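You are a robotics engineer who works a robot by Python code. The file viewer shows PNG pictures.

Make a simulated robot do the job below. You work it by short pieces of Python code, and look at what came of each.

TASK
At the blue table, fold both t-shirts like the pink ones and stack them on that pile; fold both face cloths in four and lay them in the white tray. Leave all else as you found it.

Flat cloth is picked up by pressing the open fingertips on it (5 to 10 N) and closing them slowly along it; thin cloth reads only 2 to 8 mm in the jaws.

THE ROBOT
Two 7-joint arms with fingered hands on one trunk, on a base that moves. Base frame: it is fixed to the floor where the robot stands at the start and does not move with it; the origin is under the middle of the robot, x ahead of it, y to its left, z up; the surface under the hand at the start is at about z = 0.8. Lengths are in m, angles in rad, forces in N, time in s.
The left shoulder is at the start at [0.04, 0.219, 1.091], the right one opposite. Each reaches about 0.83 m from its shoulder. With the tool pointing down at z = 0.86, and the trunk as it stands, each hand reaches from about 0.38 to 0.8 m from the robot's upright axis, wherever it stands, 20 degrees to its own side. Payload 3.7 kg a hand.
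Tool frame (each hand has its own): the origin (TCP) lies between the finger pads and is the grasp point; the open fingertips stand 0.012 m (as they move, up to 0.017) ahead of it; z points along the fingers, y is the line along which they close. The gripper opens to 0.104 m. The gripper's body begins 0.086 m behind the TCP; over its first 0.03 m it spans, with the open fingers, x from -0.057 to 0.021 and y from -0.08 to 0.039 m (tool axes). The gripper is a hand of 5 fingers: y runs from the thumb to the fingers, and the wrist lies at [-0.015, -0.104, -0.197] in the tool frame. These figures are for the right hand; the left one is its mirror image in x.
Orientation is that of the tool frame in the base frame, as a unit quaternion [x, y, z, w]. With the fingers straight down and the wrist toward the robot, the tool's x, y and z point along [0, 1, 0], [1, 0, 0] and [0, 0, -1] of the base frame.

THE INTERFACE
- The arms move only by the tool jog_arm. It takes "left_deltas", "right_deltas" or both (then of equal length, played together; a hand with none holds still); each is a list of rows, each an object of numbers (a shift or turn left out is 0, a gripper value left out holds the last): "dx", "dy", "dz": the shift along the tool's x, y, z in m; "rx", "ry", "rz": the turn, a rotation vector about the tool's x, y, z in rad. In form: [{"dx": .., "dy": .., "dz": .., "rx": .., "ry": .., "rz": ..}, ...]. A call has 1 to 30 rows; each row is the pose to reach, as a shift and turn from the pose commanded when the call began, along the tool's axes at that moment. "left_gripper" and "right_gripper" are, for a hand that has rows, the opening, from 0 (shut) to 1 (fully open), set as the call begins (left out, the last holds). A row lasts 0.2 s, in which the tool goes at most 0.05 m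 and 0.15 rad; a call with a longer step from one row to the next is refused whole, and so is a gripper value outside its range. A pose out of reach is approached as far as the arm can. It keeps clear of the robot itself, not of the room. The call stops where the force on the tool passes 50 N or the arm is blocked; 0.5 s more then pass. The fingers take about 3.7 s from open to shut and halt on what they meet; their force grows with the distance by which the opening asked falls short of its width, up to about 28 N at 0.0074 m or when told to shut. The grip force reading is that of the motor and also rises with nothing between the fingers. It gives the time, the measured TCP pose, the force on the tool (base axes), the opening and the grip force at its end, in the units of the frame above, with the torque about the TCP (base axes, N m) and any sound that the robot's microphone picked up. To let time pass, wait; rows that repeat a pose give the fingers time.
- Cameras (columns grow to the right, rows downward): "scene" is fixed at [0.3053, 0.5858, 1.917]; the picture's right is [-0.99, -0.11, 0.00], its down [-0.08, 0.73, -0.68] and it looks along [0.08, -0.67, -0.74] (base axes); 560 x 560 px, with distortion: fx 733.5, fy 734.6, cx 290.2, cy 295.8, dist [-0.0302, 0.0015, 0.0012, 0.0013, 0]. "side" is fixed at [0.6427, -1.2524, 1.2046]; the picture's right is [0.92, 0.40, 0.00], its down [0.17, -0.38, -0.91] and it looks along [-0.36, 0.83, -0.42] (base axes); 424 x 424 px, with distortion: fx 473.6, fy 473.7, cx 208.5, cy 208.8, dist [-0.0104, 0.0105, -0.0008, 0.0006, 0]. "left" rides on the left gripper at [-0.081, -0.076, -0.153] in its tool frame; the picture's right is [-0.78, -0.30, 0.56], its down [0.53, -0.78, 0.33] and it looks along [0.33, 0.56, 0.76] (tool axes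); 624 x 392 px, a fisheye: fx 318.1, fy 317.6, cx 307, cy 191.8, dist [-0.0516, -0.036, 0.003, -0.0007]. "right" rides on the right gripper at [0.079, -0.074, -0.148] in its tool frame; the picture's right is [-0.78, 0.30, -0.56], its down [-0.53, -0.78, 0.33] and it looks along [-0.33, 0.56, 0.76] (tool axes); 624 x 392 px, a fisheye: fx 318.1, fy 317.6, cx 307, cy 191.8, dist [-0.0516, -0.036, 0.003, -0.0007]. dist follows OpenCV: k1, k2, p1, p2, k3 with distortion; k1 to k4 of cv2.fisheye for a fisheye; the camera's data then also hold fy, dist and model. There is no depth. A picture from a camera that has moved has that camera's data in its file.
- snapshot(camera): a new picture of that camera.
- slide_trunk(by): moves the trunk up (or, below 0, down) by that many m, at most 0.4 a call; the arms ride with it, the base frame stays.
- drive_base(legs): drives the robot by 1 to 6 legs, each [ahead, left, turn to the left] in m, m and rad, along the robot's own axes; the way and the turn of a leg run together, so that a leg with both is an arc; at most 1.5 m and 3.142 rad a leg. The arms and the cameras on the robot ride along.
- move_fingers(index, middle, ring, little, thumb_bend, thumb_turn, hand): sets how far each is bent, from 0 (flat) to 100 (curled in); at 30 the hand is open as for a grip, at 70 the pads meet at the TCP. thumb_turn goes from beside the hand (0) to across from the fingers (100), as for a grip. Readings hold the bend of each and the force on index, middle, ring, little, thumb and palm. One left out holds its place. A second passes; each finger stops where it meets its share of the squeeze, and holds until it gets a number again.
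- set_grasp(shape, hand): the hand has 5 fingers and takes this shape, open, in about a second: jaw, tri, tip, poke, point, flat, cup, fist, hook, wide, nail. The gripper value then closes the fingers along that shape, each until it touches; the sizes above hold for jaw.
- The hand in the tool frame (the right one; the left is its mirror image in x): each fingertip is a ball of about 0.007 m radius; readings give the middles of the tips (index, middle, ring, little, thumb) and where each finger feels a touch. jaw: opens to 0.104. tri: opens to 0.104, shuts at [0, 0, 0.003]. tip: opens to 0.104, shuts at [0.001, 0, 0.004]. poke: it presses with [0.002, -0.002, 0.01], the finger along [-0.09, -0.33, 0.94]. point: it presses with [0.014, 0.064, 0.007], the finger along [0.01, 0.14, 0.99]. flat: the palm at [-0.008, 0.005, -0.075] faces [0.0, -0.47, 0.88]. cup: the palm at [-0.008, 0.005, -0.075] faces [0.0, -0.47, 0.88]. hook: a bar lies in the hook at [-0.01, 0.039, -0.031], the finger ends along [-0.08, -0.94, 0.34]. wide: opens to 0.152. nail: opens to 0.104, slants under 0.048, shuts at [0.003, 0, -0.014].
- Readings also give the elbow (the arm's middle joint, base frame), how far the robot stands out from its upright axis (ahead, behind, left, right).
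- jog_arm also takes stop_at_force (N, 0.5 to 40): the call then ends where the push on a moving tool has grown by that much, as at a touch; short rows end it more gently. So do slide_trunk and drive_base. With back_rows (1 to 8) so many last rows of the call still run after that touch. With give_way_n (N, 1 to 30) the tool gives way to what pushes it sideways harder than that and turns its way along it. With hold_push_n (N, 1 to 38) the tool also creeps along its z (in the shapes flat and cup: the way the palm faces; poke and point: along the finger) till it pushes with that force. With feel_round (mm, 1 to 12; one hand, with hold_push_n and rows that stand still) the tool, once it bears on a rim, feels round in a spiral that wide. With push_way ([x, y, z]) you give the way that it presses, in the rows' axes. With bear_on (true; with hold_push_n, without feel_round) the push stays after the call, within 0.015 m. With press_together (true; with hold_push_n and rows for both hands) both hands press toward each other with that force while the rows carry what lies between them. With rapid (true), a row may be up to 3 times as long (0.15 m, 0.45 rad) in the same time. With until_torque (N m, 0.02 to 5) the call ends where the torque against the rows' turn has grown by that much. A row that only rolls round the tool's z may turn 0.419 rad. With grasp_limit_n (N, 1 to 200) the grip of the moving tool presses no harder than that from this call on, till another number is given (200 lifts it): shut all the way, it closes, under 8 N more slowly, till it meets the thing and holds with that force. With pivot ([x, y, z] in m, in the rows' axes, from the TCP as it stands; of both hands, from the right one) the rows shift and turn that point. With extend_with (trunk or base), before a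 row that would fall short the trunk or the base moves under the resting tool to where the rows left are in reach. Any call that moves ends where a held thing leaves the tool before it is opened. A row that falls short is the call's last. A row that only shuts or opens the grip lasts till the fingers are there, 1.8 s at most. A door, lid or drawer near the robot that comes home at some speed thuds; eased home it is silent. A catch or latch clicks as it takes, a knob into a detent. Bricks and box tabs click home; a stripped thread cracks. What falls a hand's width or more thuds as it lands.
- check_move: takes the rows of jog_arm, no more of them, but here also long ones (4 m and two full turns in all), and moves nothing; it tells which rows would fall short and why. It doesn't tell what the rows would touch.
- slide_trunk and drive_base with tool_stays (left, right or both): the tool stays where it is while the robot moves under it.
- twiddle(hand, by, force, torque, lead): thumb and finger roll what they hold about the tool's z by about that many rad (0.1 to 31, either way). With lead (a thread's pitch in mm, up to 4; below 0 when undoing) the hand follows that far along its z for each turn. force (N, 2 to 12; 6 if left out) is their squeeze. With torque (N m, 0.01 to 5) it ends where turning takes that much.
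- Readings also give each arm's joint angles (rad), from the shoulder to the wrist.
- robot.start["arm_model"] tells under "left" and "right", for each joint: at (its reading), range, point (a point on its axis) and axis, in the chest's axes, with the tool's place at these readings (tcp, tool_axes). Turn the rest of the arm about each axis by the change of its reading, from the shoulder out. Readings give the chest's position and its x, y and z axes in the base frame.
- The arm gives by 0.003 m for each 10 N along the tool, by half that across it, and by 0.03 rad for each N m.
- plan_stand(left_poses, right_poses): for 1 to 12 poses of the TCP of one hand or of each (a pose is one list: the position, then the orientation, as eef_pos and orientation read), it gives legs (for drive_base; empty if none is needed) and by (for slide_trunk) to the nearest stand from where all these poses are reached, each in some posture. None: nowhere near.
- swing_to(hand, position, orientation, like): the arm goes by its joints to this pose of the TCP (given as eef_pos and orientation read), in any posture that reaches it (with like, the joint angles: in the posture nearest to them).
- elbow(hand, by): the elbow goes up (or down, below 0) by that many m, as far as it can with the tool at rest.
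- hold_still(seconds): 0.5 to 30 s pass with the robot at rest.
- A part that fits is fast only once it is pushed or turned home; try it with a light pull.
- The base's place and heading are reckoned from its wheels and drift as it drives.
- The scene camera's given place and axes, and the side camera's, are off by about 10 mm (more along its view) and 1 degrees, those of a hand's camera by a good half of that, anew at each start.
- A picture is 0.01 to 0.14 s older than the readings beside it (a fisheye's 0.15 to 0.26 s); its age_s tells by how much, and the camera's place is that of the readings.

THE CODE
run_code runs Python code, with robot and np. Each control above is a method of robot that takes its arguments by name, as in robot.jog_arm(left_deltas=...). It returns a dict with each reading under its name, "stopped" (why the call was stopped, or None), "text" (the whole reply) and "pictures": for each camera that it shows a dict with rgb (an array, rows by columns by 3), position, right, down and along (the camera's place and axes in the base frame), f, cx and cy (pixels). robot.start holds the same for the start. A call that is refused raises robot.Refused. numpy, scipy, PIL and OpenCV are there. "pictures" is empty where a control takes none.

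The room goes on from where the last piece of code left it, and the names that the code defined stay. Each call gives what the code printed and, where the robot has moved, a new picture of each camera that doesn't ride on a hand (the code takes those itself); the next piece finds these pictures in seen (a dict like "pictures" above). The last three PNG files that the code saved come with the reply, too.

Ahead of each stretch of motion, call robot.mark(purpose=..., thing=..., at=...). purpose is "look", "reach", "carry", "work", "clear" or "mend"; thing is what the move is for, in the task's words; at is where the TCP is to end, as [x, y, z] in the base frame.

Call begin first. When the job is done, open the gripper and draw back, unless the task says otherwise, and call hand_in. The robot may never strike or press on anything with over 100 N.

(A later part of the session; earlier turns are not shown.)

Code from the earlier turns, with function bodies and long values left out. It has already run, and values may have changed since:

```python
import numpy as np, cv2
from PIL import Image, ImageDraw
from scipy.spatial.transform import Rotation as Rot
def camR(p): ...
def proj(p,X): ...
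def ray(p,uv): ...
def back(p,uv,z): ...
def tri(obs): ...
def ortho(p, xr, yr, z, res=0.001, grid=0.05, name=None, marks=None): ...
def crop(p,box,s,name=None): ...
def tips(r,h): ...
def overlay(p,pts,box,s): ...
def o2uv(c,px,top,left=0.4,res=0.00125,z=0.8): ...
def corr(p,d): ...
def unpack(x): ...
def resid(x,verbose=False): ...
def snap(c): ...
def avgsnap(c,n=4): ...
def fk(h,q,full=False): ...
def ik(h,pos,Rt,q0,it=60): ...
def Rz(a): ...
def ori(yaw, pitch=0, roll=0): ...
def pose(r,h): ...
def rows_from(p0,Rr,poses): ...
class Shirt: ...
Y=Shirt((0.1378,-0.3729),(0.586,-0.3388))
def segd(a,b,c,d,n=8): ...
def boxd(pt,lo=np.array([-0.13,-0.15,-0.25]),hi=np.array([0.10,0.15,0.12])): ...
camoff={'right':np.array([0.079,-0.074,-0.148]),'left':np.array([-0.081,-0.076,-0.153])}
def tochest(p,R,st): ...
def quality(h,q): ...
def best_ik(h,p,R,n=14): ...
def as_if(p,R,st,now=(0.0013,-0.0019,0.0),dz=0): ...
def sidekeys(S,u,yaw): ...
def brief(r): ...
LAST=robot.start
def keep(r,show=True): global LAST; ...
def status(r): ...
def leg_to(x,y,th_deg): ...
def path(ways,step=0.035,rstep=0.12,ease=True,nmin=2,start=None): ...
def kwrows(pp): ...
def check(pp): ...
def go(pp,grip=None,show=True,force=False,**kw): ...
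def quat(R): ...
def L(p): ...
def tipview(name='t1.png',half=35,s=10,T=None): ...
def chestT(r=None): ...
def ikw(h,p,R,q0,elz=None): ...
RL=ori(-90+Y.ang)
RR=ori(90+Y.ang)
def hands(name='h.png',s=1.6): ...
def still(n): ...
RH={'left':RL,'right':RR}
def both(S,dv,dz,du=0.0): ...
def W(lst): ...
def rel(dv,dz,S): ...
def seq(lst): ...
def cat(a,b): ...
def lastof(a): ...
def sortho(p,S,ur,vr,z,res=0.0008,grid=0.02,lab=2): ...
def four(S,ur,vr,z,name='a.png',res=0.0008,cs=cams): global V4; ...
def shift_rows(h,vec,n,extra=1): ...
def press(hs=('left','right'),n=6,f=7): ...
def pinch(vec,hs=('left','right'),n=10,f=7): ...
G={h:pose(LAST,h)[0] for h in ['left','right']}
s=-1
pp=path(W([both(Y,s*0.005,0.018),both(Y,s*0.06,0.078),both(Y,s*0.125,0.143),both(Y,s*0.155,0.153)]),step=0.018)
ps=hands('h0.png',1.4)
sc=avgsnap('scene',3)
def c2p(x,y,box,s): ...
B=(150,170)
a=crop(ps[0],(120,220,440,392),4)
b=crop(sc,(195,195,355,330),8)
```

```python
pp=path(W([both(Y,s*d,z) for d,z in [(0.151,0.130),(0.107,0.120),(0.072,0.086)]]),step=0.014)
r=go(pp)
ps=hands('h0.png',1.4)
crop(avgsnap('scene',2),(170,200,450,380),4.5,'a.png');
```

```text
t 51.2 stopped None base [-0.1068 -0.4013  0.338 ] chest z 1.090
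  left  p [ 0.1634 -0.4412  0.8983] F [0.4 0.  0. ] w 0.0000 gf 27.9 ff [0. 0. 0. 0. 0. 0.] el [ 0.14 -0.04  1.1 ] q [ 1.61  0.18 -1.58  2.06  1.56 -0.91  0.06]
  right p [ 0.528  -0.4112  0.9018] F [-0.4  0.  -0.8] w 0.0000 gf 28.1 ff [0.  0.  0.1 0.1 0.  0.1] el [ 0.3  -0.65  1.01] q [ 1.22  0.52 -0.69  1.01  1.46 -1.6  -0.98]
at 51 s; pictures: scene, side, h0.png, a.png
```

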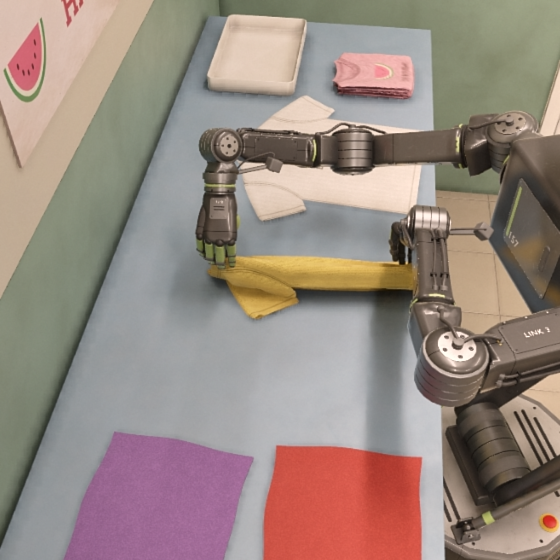

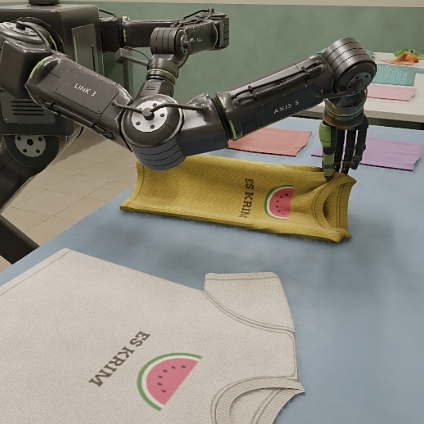

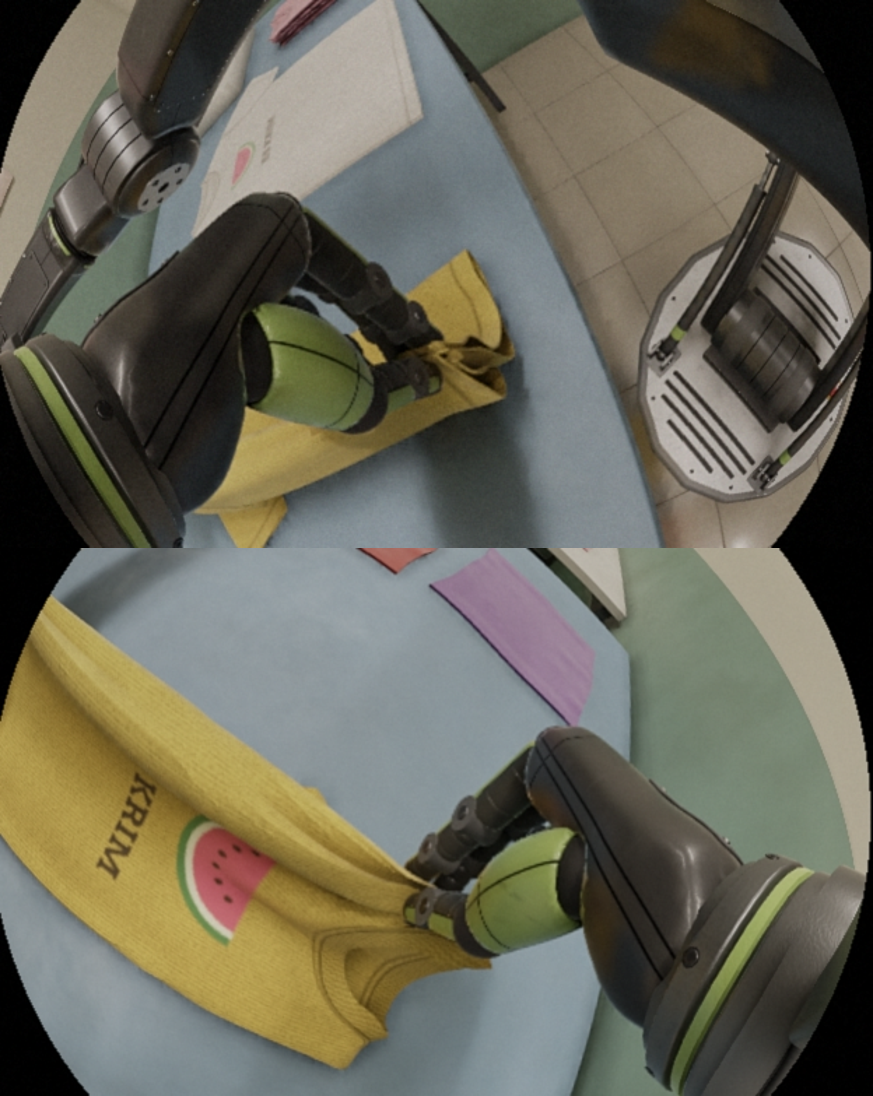

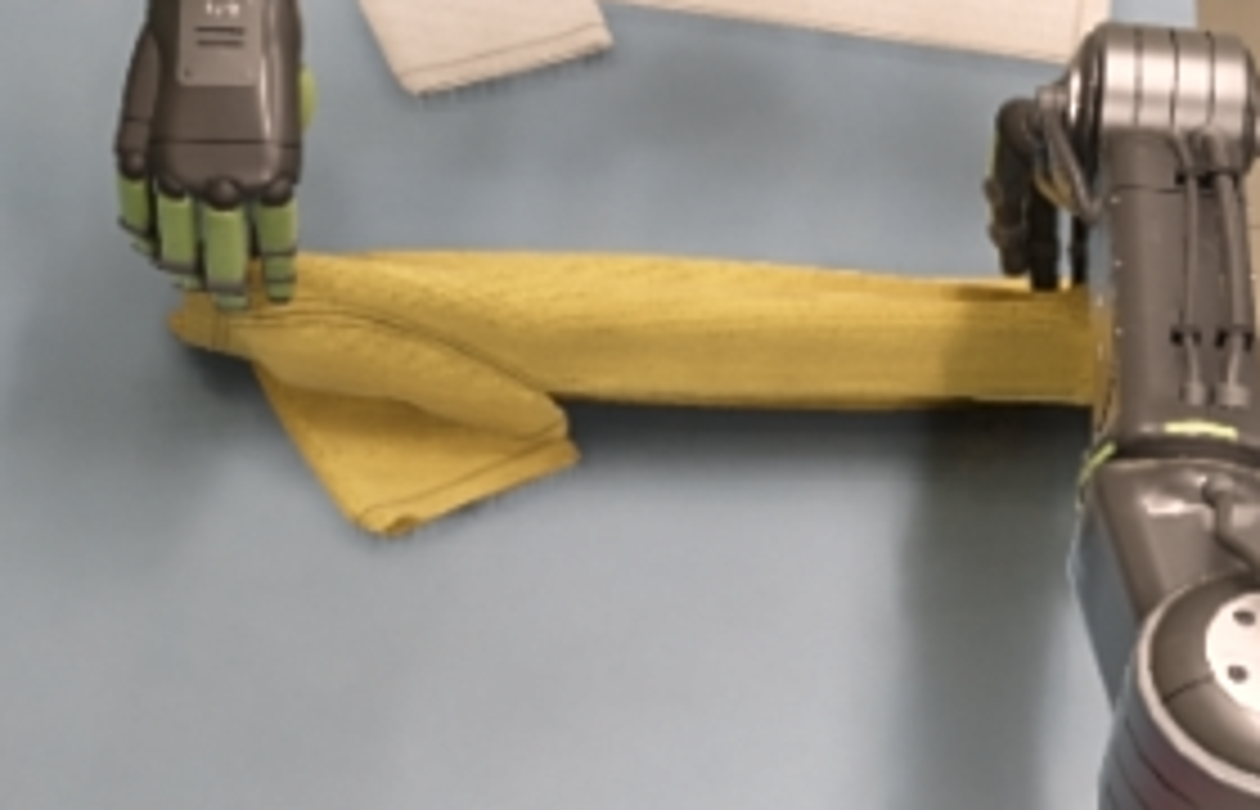

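```python
sc=avgsnap('scene',3); B=(170,200)
for z in [0.84,0.85,0.86]: print(z,Y.uv(back(sc,[c2p(1060,403,B,4.5),c2p(800,408,B,4.5),c2p(560,396,B,4.5)],z)).round(3).tolist(), Y.uv(back(ps[0],[c2p(505,398,(0,0),1.4),c2p(400,442,(0,0),1.4)],z)).round(3).tolist())
print({h:Y.uv(pose(LAST,h)[0]) for h in G})
```

```text
0.84 [[0.034, -0.059], [0.15, -0.05], [0.257, -0.053]] [[0.011, -0.049], [0.082, -0.053]]
0.85 [[0.036, -0.049], [0.151, -0.041], [0.257, -0.043]] [[0.007, -0.046], [0.075, -0.05]]
0.86 [[0.038, -0.04], [0.151, -0.032], [0.256, -0.034]] [[0.004, -0.043], [0.068, -0.047]]
{'left': array([ 0.0203, -0.07  ]), 'right': array([ 0.3862, -0.0678])}
at 51 s; pictures: none, as the robot has not moved
```

```python
def tilt(S,deg): return Rot.from_rotvec(np.r_[S.u,0]*np.radians(deg)).as_matrix()
def botht(S,s,d,z,t):
    a=both(S,s*d,z); return {h:(a[h][0],tilt(S,s*t)@a[h][1]) for h in a}
rest=[(0.017,0.029,30),(-0.002,0.012,30)]
pp=path(W([botht(Y,s,*k) for k in [(0.054,0.062,20),(0.042,0.045,30)]+rest]),step=0.012,rstep=0.09)
print(check(pp))
pp=path(W([botht(Y,s,*k) for k in [(0.054,0.062,20),(0.042,0.045,30),(0.022,0.032,30)]]),step=0.012,rstep=0.09)
r=go(pp)
ps=hands('h0.png',1.4)
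crop(avgsnap('scene',2),(170,200,450,380),4.5,'a.png');
```

```text
[('every row is in reach', '')]
t 54.4 stopped None base [-0.1068 -0.4013  0.338 ] chest z 1.090
  left  p [ 0.1618 -0.3922  0.8439] F [-0.1 -0.3  0. ] w 0.0000 gf 28.3 ff [0.1 0.1 0.1 0.  0.  0.1] el [0.03 0.06 0.97] q [ 1.11  0.62 -1.53  2.13  1.79 -0.52 -0.72]
  right p [ 0.5253 -0.3616  0.8467] F [-0.1 -0.8 -0.7] w 0.0000 gf 28.1 ff [0.1 0.1 0.  0.  0.  0.1] el [ 0.31 -0.53  1.04] q [ 1.37  0.18 -1.    0.66  1.13 -1.65 -0.92]
at 55 s; pictures: scene, side, h0.png, a.png
```

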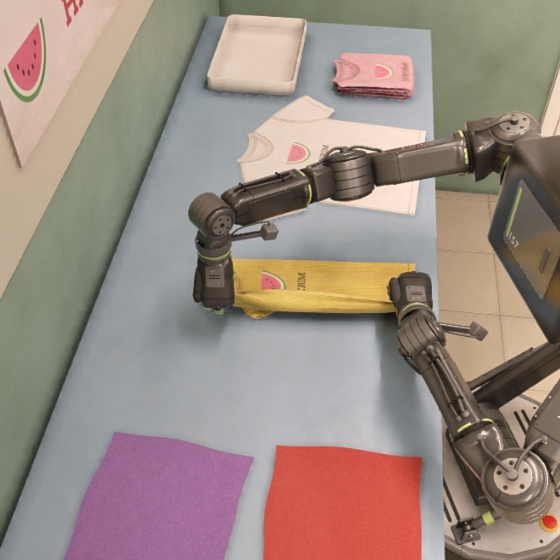

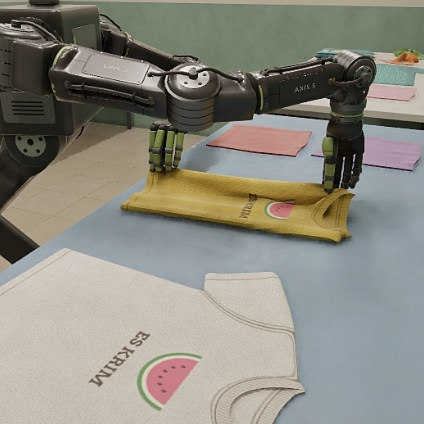

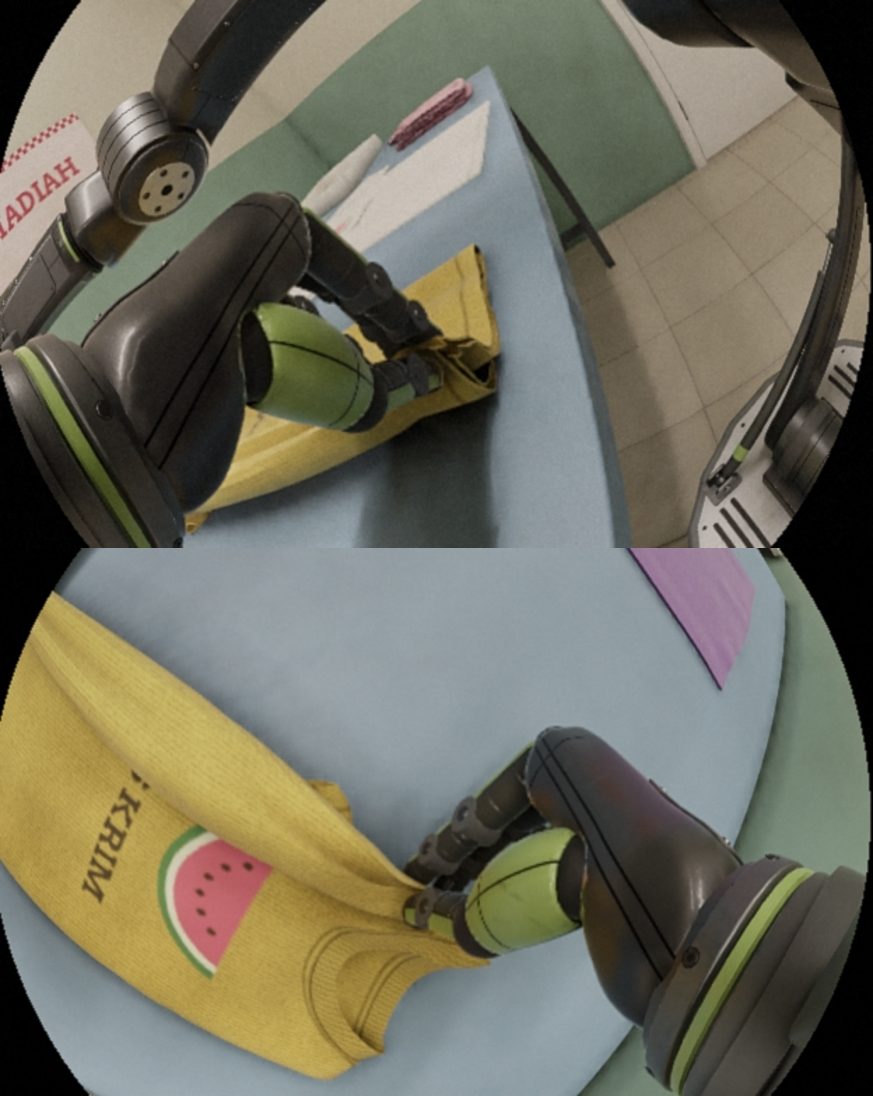

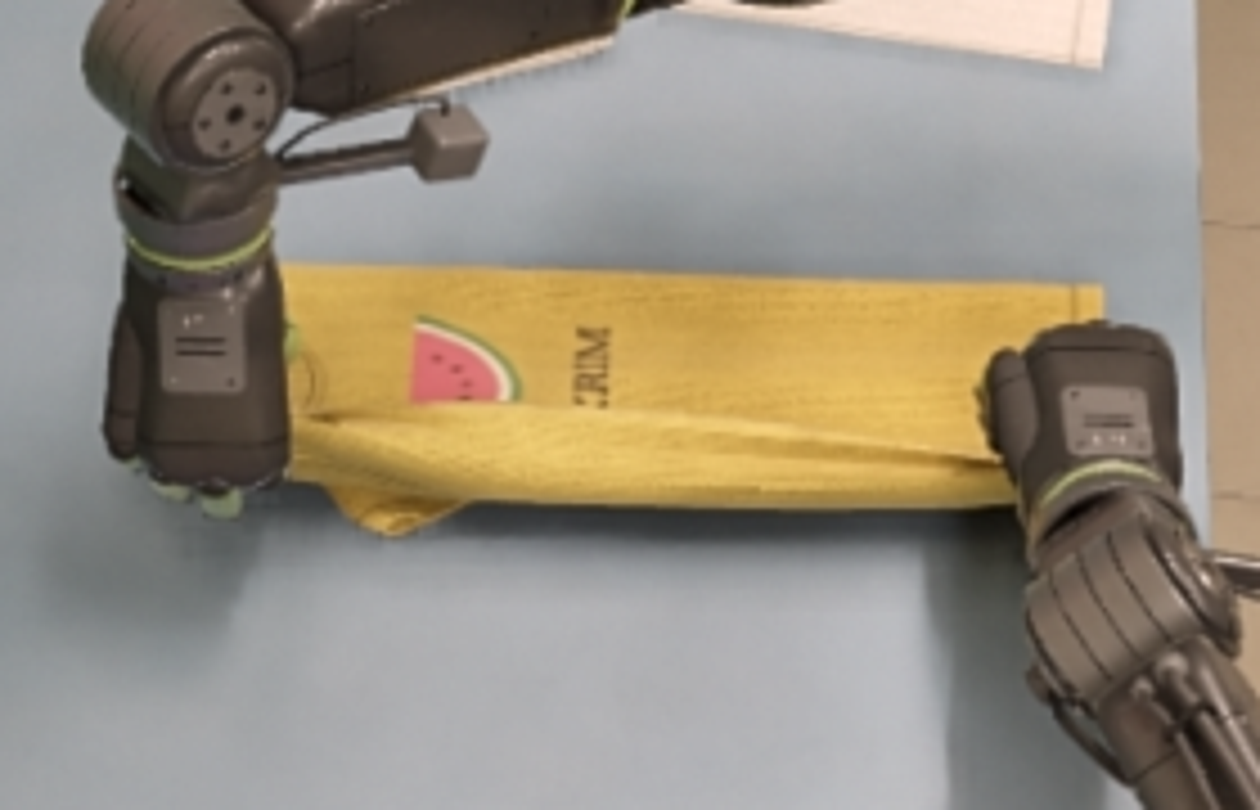

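```python
pp=path(W([botht(Y,s,*k) for k in [(0.006,0.021,30),(-0.006,0.012,30)]]),step=0.010,rstep=0.09)
r=go(pp)
ps=hands('h0.png',1.4)
crop(avgsnap('scene',2),(170,200,450,380),4.5,'a.png')
crop(avgsnap('side',2),(100,140,390,290),4.5,'c.png');
```

```text
t 55.8 stopped None base [-0.1068 -0.4013  0.338 ] chest z 1.090
  left  p [ 0.1578 -0.3634  0.8243] F [ 0.1 -0.4  0. ] w 0.0000 gf 27.9 ff [0.1 0.  0.1 0.1 0.  0.1] el [-0.    0.07  0.96] q [ 1.04  0.71 -1.5   2.11  1.9  -0.56 -0.91]
  right p [ 0.5233 -0.334   0.8271] F [-0.3 -1.  -1.1] w 0.0000 gf 28.5 ff [0.  0.  0.1 0.  0.1 0.1] el [ 0.3  -0.5   1.04] q [ 1.38  0.07 -1.02  0.49  1.1  -1.58 -0.96]
at 56 s; pictures: scene, side, h0.png, a.png, c.png
```

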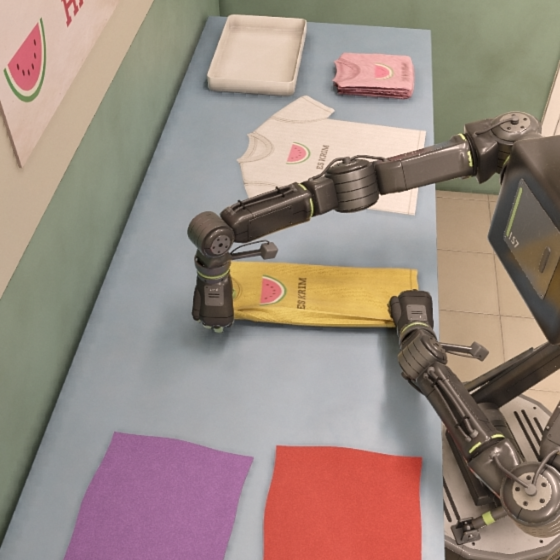

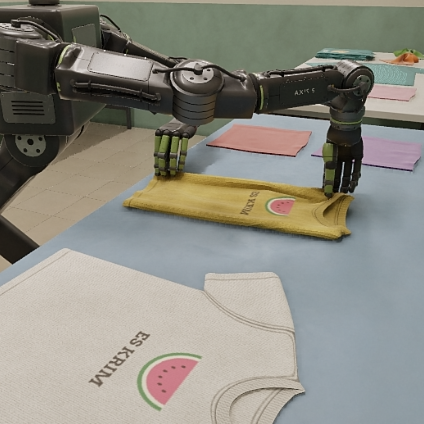

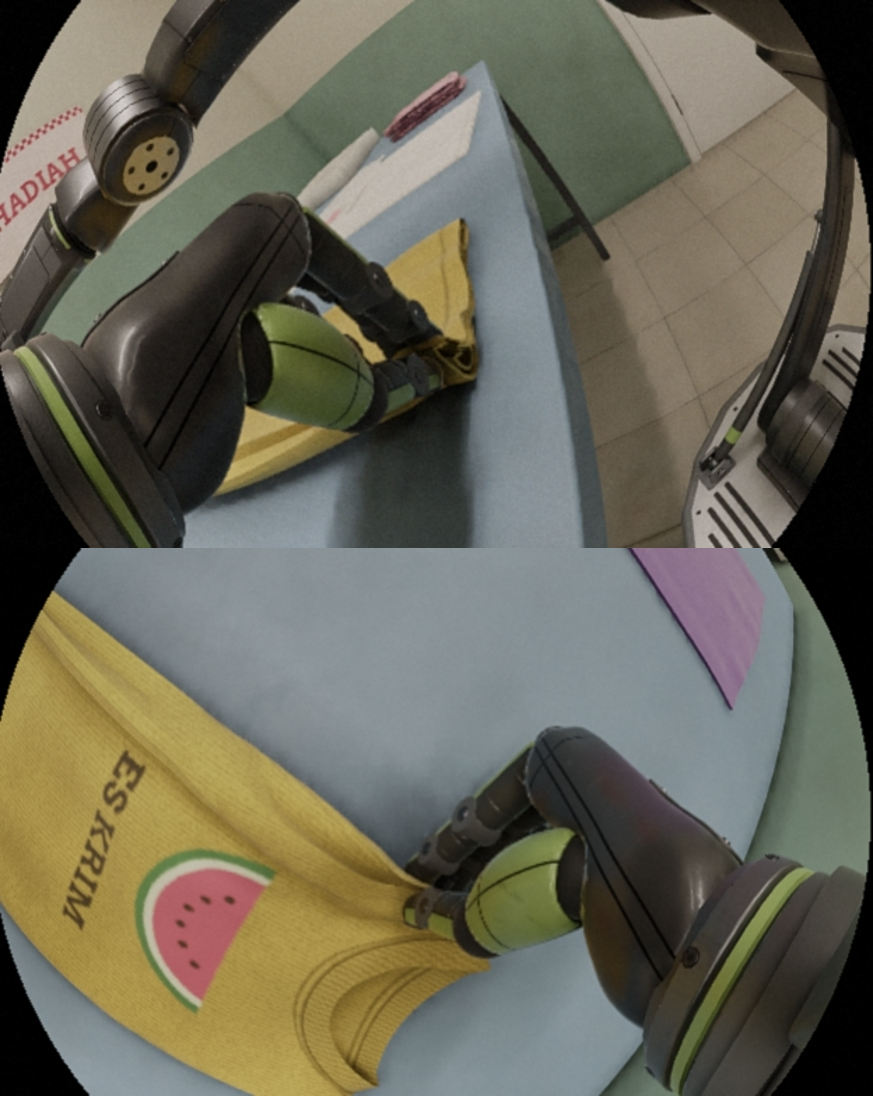

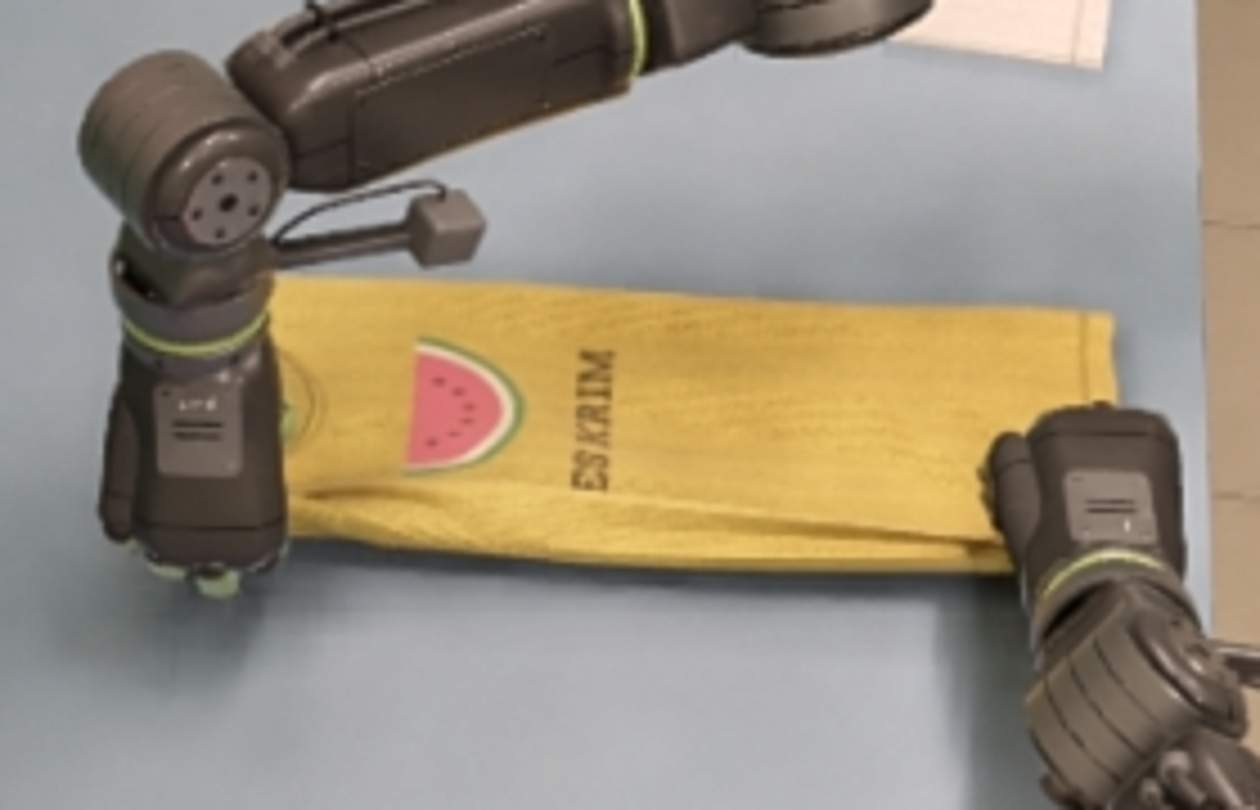

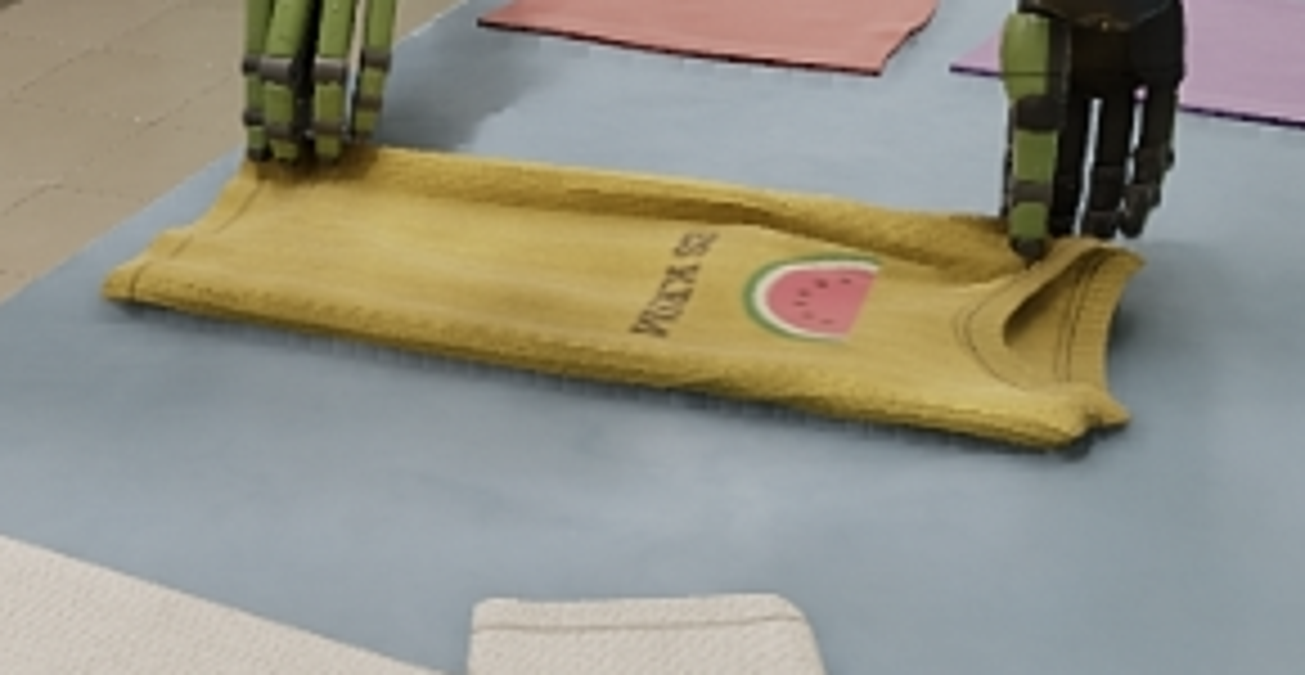

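```python
crop(ps[0],(270,210,370,300),8,'z.png')
def relt(S,s,dout,dz,t):
    return {h:(pose(LAST,h)[0]+np.r_[-s*S.v*dout,dz],tilt(S,s*t)@RH[h]) for h in ['left','right']}
robot.mark(purpose='clear',thing='yellow t-shirt',at=L(Y.p(0.37,-0.04,0.90)))
a=seq([relt(Y,s,0.0026*i,0.0006*i,30*(1-i/8)) for i in range(1,9)])
b=path({'left':[(relt(Y,s,0.024,0.03,0)['left'][0],RL),(Y.p(0.05,0.04,0.90),ori(-70))],'right':[(relt(Y,s,0.024,0.03,0)['right'][0],RR),(Y.p(0.38,-0.06,0.90),ori(78))]},step=0.022,start=lastof(a))
r=go(cat(a,b),grip={'left':0.66,'right':0.66})
four(Y,(-0.03,0.48),(-0.26,0.14),0.812)
crop(V4['side'],(100,140,390,290),4.5,'c.png');
```

```text
t 60.3 stopped None base [-0.1068 -0.4013  0.338 ] chest z 1.090
  left  p [ 0.1846 -0.3308  0.8995] F [-0.6 -0.2  0.2] w 0.0666 gf 0.1 ff [0.1 0.1 0.  0.  0.  0. ] el [0.07 0.05 1.1 ] q [ 1.61  0.55 -1.58  2.22  1.52 -0.91  0.13]
  right p [ 0.5206 -0.4047  0.8994] F [-0.2  0.  -0.4] w 0.0700 gf 0.0 ff [0.1 0.1 0.  0.  0.  0. ] el [ 0.29 -0.67  0.99] q [ 1.12  0.59 -0.67  1.25  1.35 -1.47 -0.61]
at 60 s; pictures: scene, side, z.png, a.png, c.png
```

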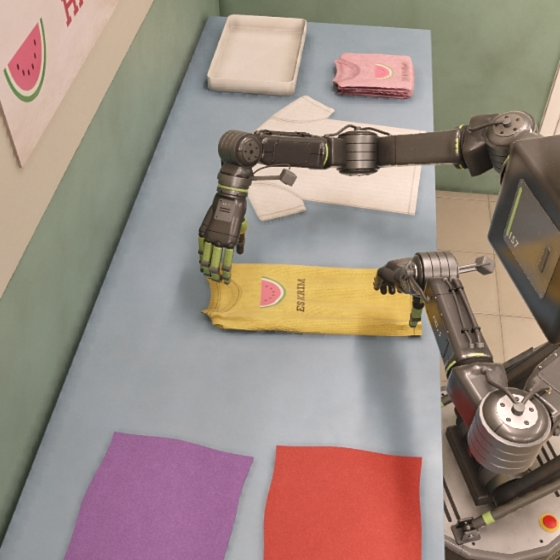

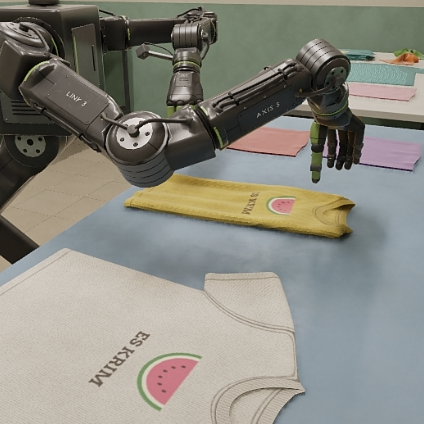

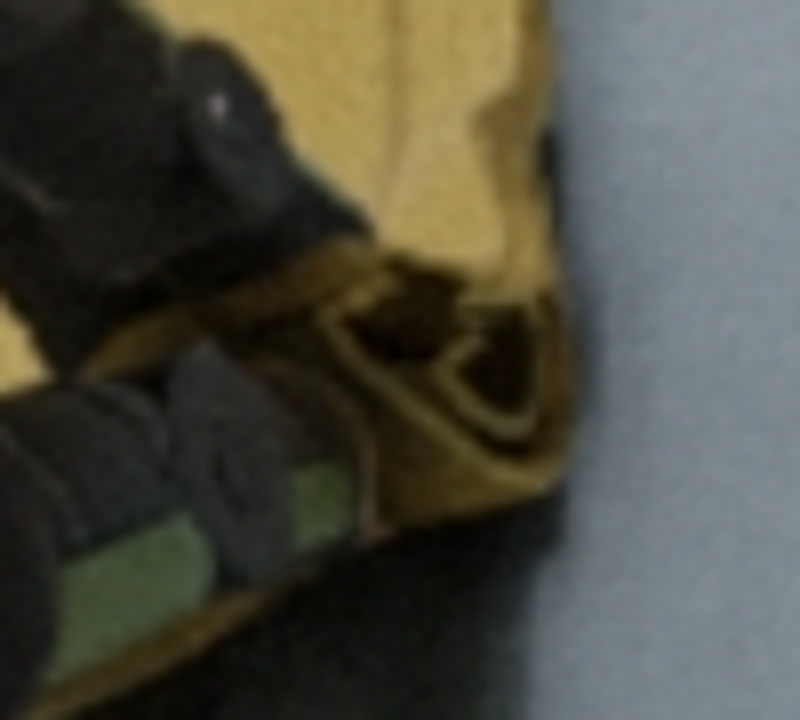

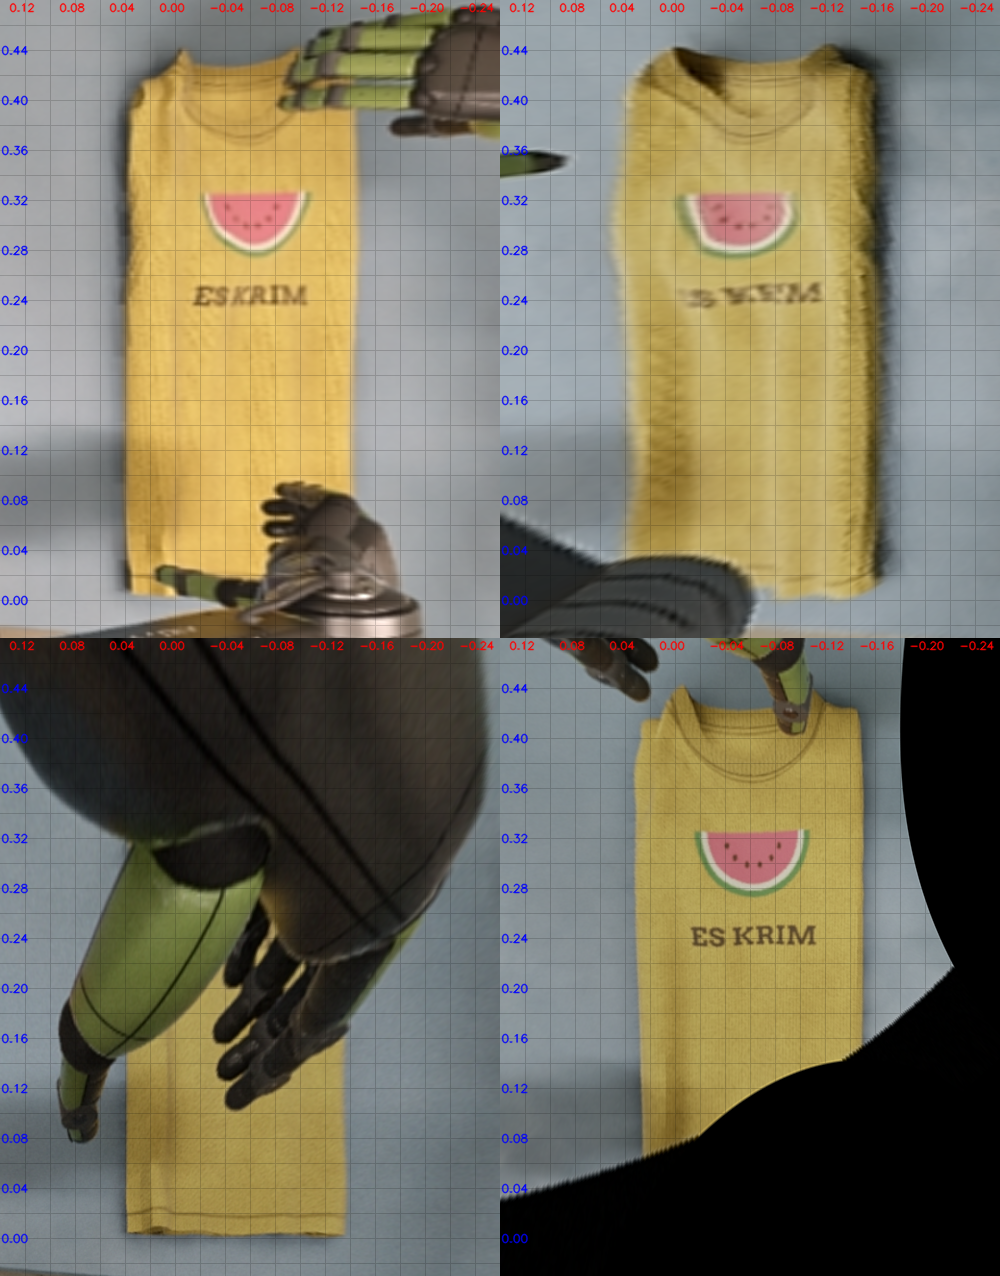

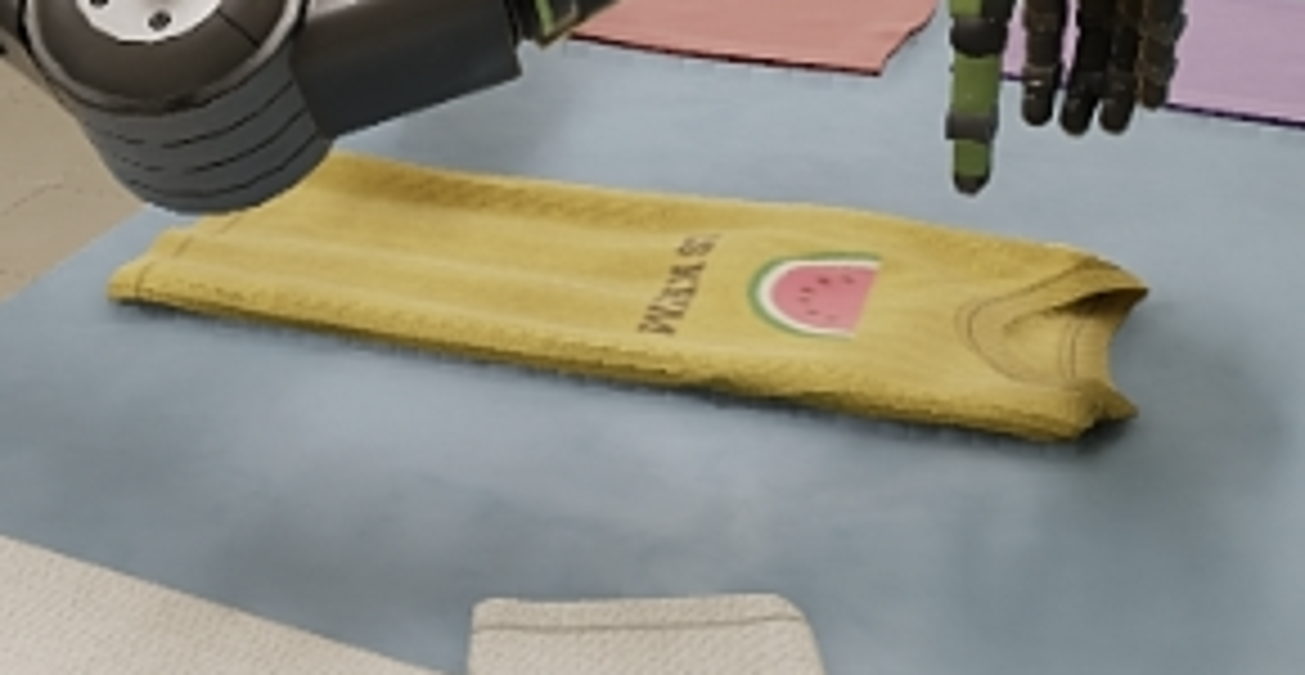

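```python
def pair(S,u,vc,half,z,yaw=20,roll=10,pitch=-1.4):
    zz=z if isinstance(z,dict) else {'left':z,'right':z}
    return {'left':(S.p(u,vc+half,zz['left']),ori(S.ang-yaw,pitch,-roll)),'right':(S.p(u,vc-half,zz['right']),ori(S.ang+yaw,pitch,roll))}
for half,yaw,roll in [(0.06,20,10),(0.06,25,10),(0.06,15,15),(0.065,20,10),(0.06,30,5),(0.06,10,10),(0.06,0,0),(0.05,20,10)]:
    a=pair(Y,0.212,-0.056,half,0.86,yaw,roll); b=pair(Y,0.212,-0.056,half,0.815,yaw,roll); c=pair(Y,0.212,-0.056,half,1.08,yaw,roll)
    cc={h:a[h][0]+a[h][1]@(camoff[h]+0.015*np.array([0.33*(1 if h=='right' else -1),-0.56,-0.76])) for h in a}
    print(half,yaw,roll,'cam gap %.3f'%((cc['left']-cc['right'])[:2]@Y.v),str(check(W([a,b,c])))[:330])
a=pair(Y,0.212,-0.056,0.06,0.815)
for h in a: 
    X=a[h][0]+np.array(LAST[h+'_fingertips'])@a[h][1].T; print(h,np.c_[Y.uv(X),X[:,2]])
```

```text
0.06 20 10 cam gap 0.076 [('every row is in reach', '')]
0.06 25 10 cam gap 0.093 [('every row is in reach', '')]
0.06 15 15 cam gap 0.088 [('every row is in reach', '')]
0.065 20 10 cam gap 0.086 [('every row is in reach', '')]
0.06 30 5 cam gap 0.085 [('every row is in reach', '')]
0.06 10 10 cam gap 0.041 [('every row is in reach', '')]
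0.06 0 0 cam gap -0.050 [('every row is in reach', '')]
0.05 20 10 cam gap 0.056 [('every row is in reach', '')]
left [[ 0.2486 -0.0164  0.8129]
 [ 0.254  -0.      0.8103]
 [ 0.2607  0.0152  0.8098]
 [ 0.2685  0.0317  0.8216]
 [ 0.1735  0.0176  0.8108]]
right [[ 0.2485 -0.0959  0.8133]
 [ 0.2544 -0.1114  0.8102]
 [ 0.2618 -0.1279  0.8105]
 [ 0.2655 -0.1424  0.8205]
 [ 0.1714 -0.13    0.8108]]
at 60 s; pictures: scene, side
```

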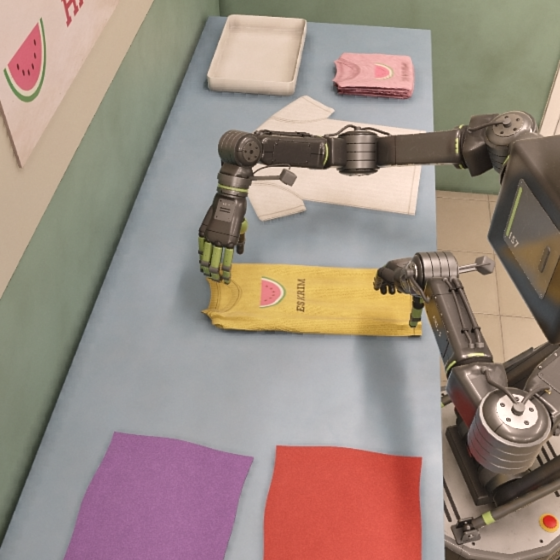

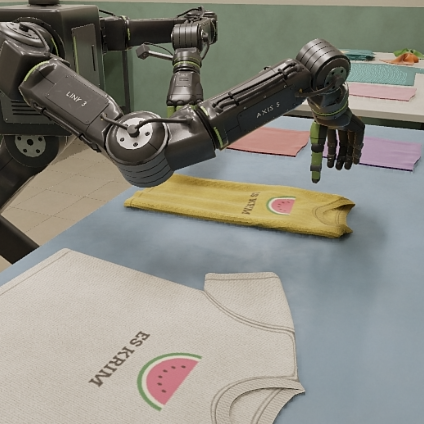

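```python
def camgap(pp):
    g=[]
    for a,b in zip(pp['left'],pp['right']):
        def body(h,x):
            sx=1 if h=='right' else -1
            pts=np.array([[0.085*sx,-0.083,-0.161],[0.04*sx,-0.085,-0.16],[-0.015*sx,-0.104,-0.197],[0.005*sx,0.03,-0.07],[0.006*sx,0.05,0.0],[0.005*sx,-0.05,-0.05]])
            return x[0]+pts@x[1].T
        g.append(np.linalg.norm(body('left',a)[:,None]-body('right',b)[None],axis=2).min())
    return np.array(g).round(3)
PY,PR,PP=14,13,-2.6
uM,vc=0.212,-0.056
mid={'left':(Y.p(0.15,0.04,0.895),ori(-35,0,-7)),'right':(Y.p(0.29,-0.13,0.895),ori(45,0,7))}
a=pair(Y,uM,vc,0.066,0.86,PY,PR,PP); b=pair(Y,uM,vc,0.063,{'left':0.831,'right':0.834},PY,PR,PP)
pp=path(W([mid,a,b]),step=0.025); print(camgap(pp))
robot.mark(purpose='reach',thing='yellow t-shirt, both ends of the cross fold line',at=L(b['right'][0]-[0,0,0.015]))
r=go(pp)
ps=hands('h0.png',1.4)
crop(avgsnap('scene',2),(190,150,470,380),4.5,'a.png');
```

```text
[0.257 0.235 0.218 0.205 0.194 0.17  0.141 0.112 0.096 0.09  0.082 0.08 ]
t 63.8 stopped None base [-0.1068 -0.4013  0.338 ] chest z 1.090
  left  p [ 0.3495 -0.3478  0.8321] F [-0.3 -0.2  0.5] w 0.0666 gf 0.1 ff [0.  0.1 0.1 0.1 0.1 0.1] el [ 0.12 -0.01  1.04] q [ 1.42  0.31 -1.64  1.82  0.84 -1.    1.28]
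  right p [ 0.3577 -0.4754  0.8342] F [-0.3  0.2  0.1] w 0.0700 gf 0.2 ff [0. 0. 0. 0. 0. 0.] el [ 0.16 -0.83  0.95] q [ 0.37  1.08 -0.48  2.33  0.75 -1.26  1.01]
at 64 s; pictures: scene, side, h0.png, a.png
```

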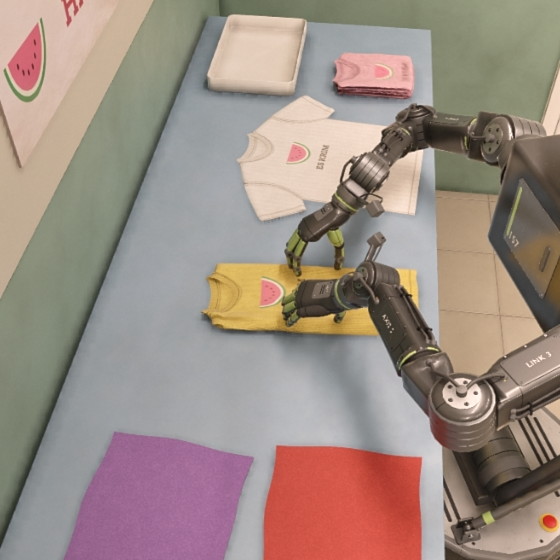

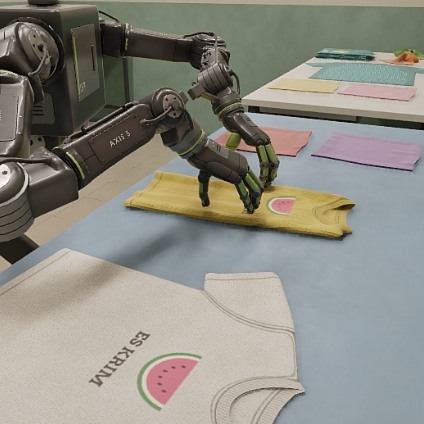

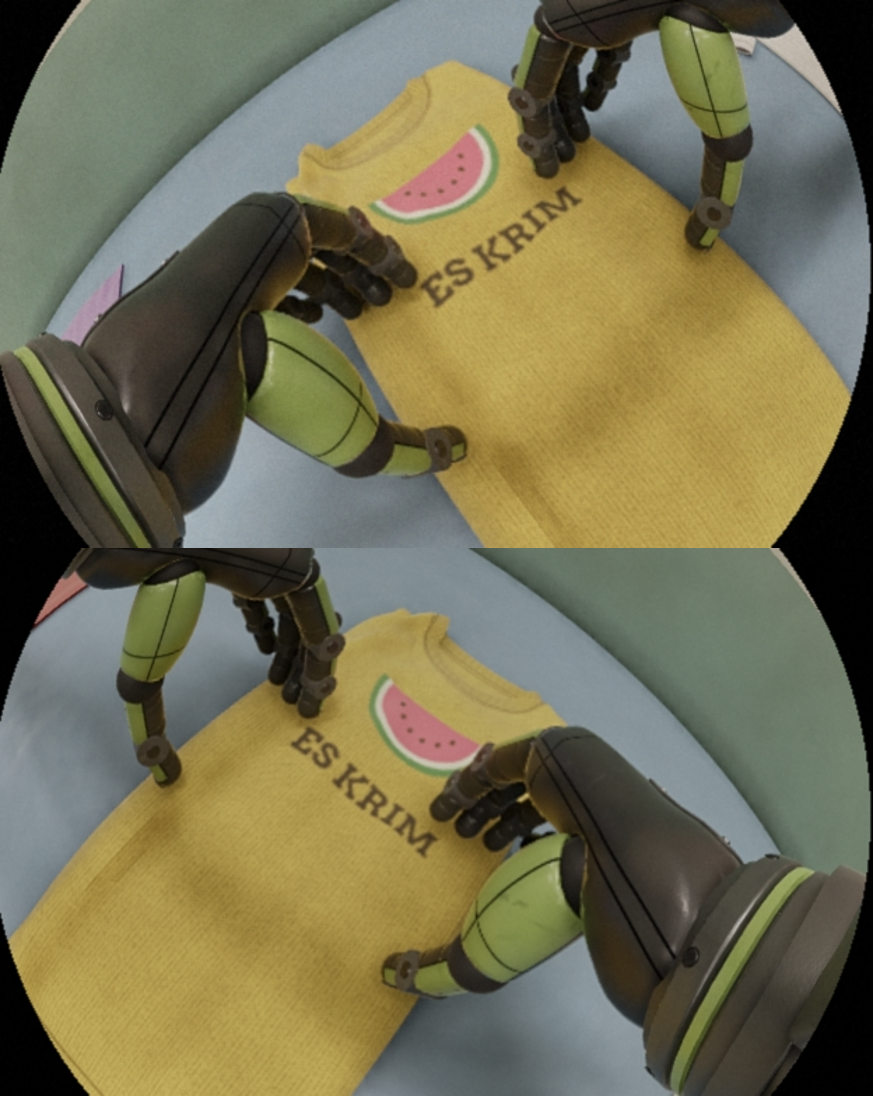

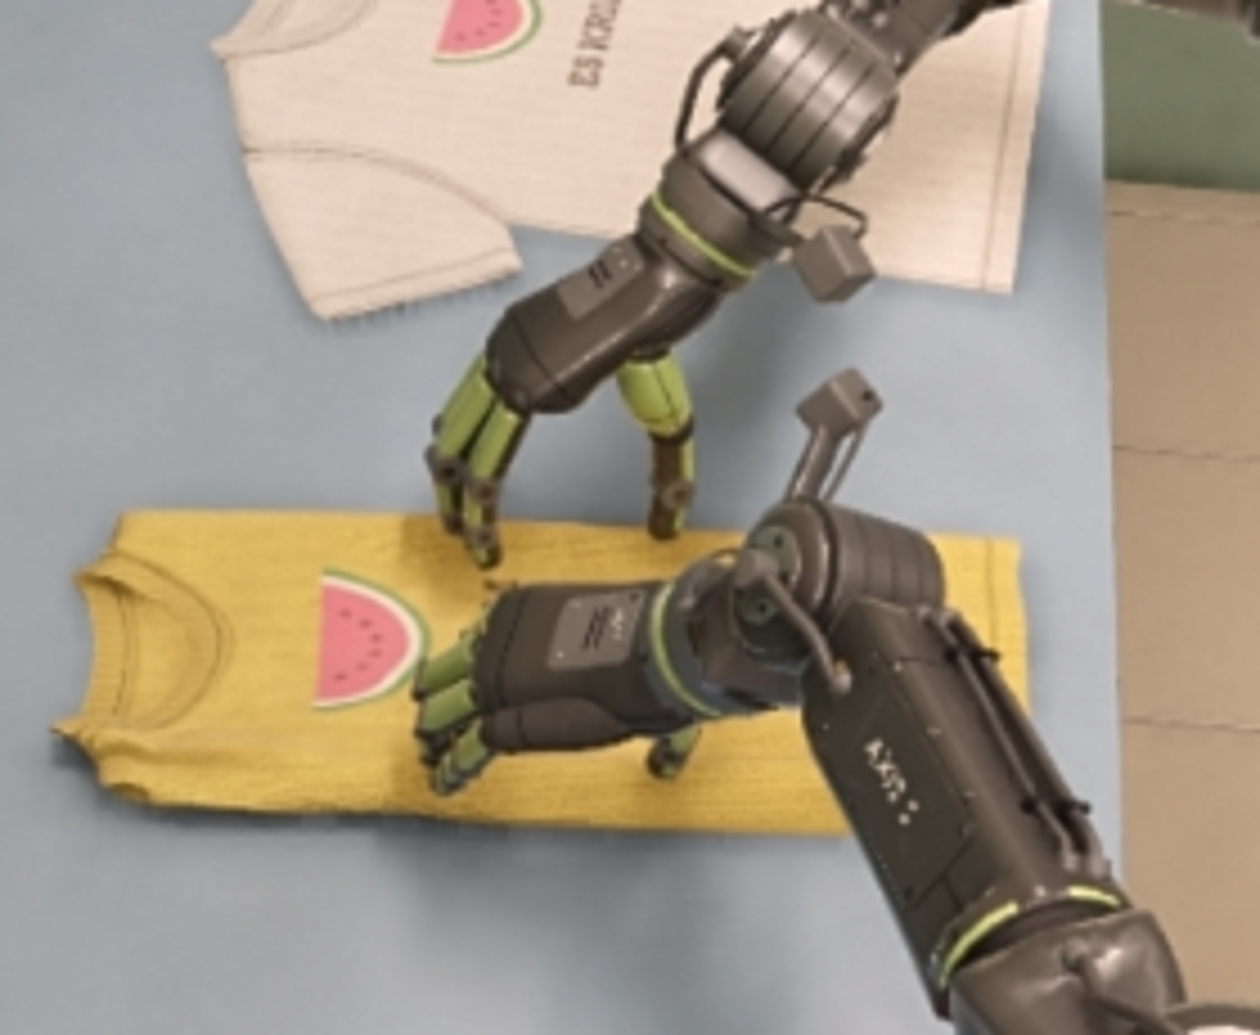

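```python
r=press(n=8,f=8)
r=pinch({'left':np.r_[-Y.v*0.002,0],'right':np.r_[Y.v*0.002,0]},n=12,f=8)
print(r['left_fingertips'],r['right_fingertips'])
ps=hands('h0.png',1.6)
crop(avgsnap('side',2),(100,140,390,290),4.5,'c.png');
```

```text
t 65.9 stopped None base [-0.1068 -0.4013  0.338 ] chest z 1.090
  left  p [ 0.3499 -0.3519  0.815 ] F [0.4 1.5 6.9] w 0.0698 gf 0.0 ff [0.  0.  0.  0.  0.1 0.1] el [ 0.12 -0.01  1.03] q [ 1.38  0.29 -1.66  1.79  0.79 -0.98  1.29]
  right p [ 0.357  -0.4705  0.8163] F [-0.2 -1.3  7.3] w 0.0695 gf 0.0 ff [0.  0.1 0.1 0.  0.  0. ] el [ 0.16 -0.83  0.94] q [ 0.34  1.05 -0.5   2.31  0.69 -1.23  1.01]
{'left': [0.07, 0.14, -0.03], 'right': [-0.11, 0.07, 0.01]}
t 71.7 stopped None base [-0.1068 -0.4013  0.338 ] chest z 1.090
  left  p [ 0.35   -0.355   0.8151] F [-0.4  0.7  7.5] w 0.0000 gf 27.4 ff [0.1 0.  0.  0.1 0.1 0. ] el [ 0.12 -0.02  1.03] q [ 1.38  0.28 -1.65  1.79  0.79 -0.98  1.29]
  right p [ 0.3571 -0.4688  0.8168] F [-0.8 -0.9  9.1] w 0.0000 gf 27.9 ff [0.  0.1 0.1 0.  0.  0. ] el [ 0.16 -0.82  0.94] q [ 0.34  1.04 -0.51  2.31  0.68 -1.23  1.01]
[[-0.0066, 0.004, 0.0053], [0.0069, 0.0031, 0.0039], [0.0275, -0.0021, -0.0016], [0.0432, 0.0012, -0.0125], [-0.002, -0.014, 0.0035]] [[0.0055, -0.0011, 0.0028], [-0.0118, -0.002, 0.0032], [-0.0261, -0.0028, -0.0022], [-0.0428, 0.0377, -0.0125], [0.0005, -0.0194, 0.0032]]
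at 76 s; pictures: scene, side, h0.png, c.png
```

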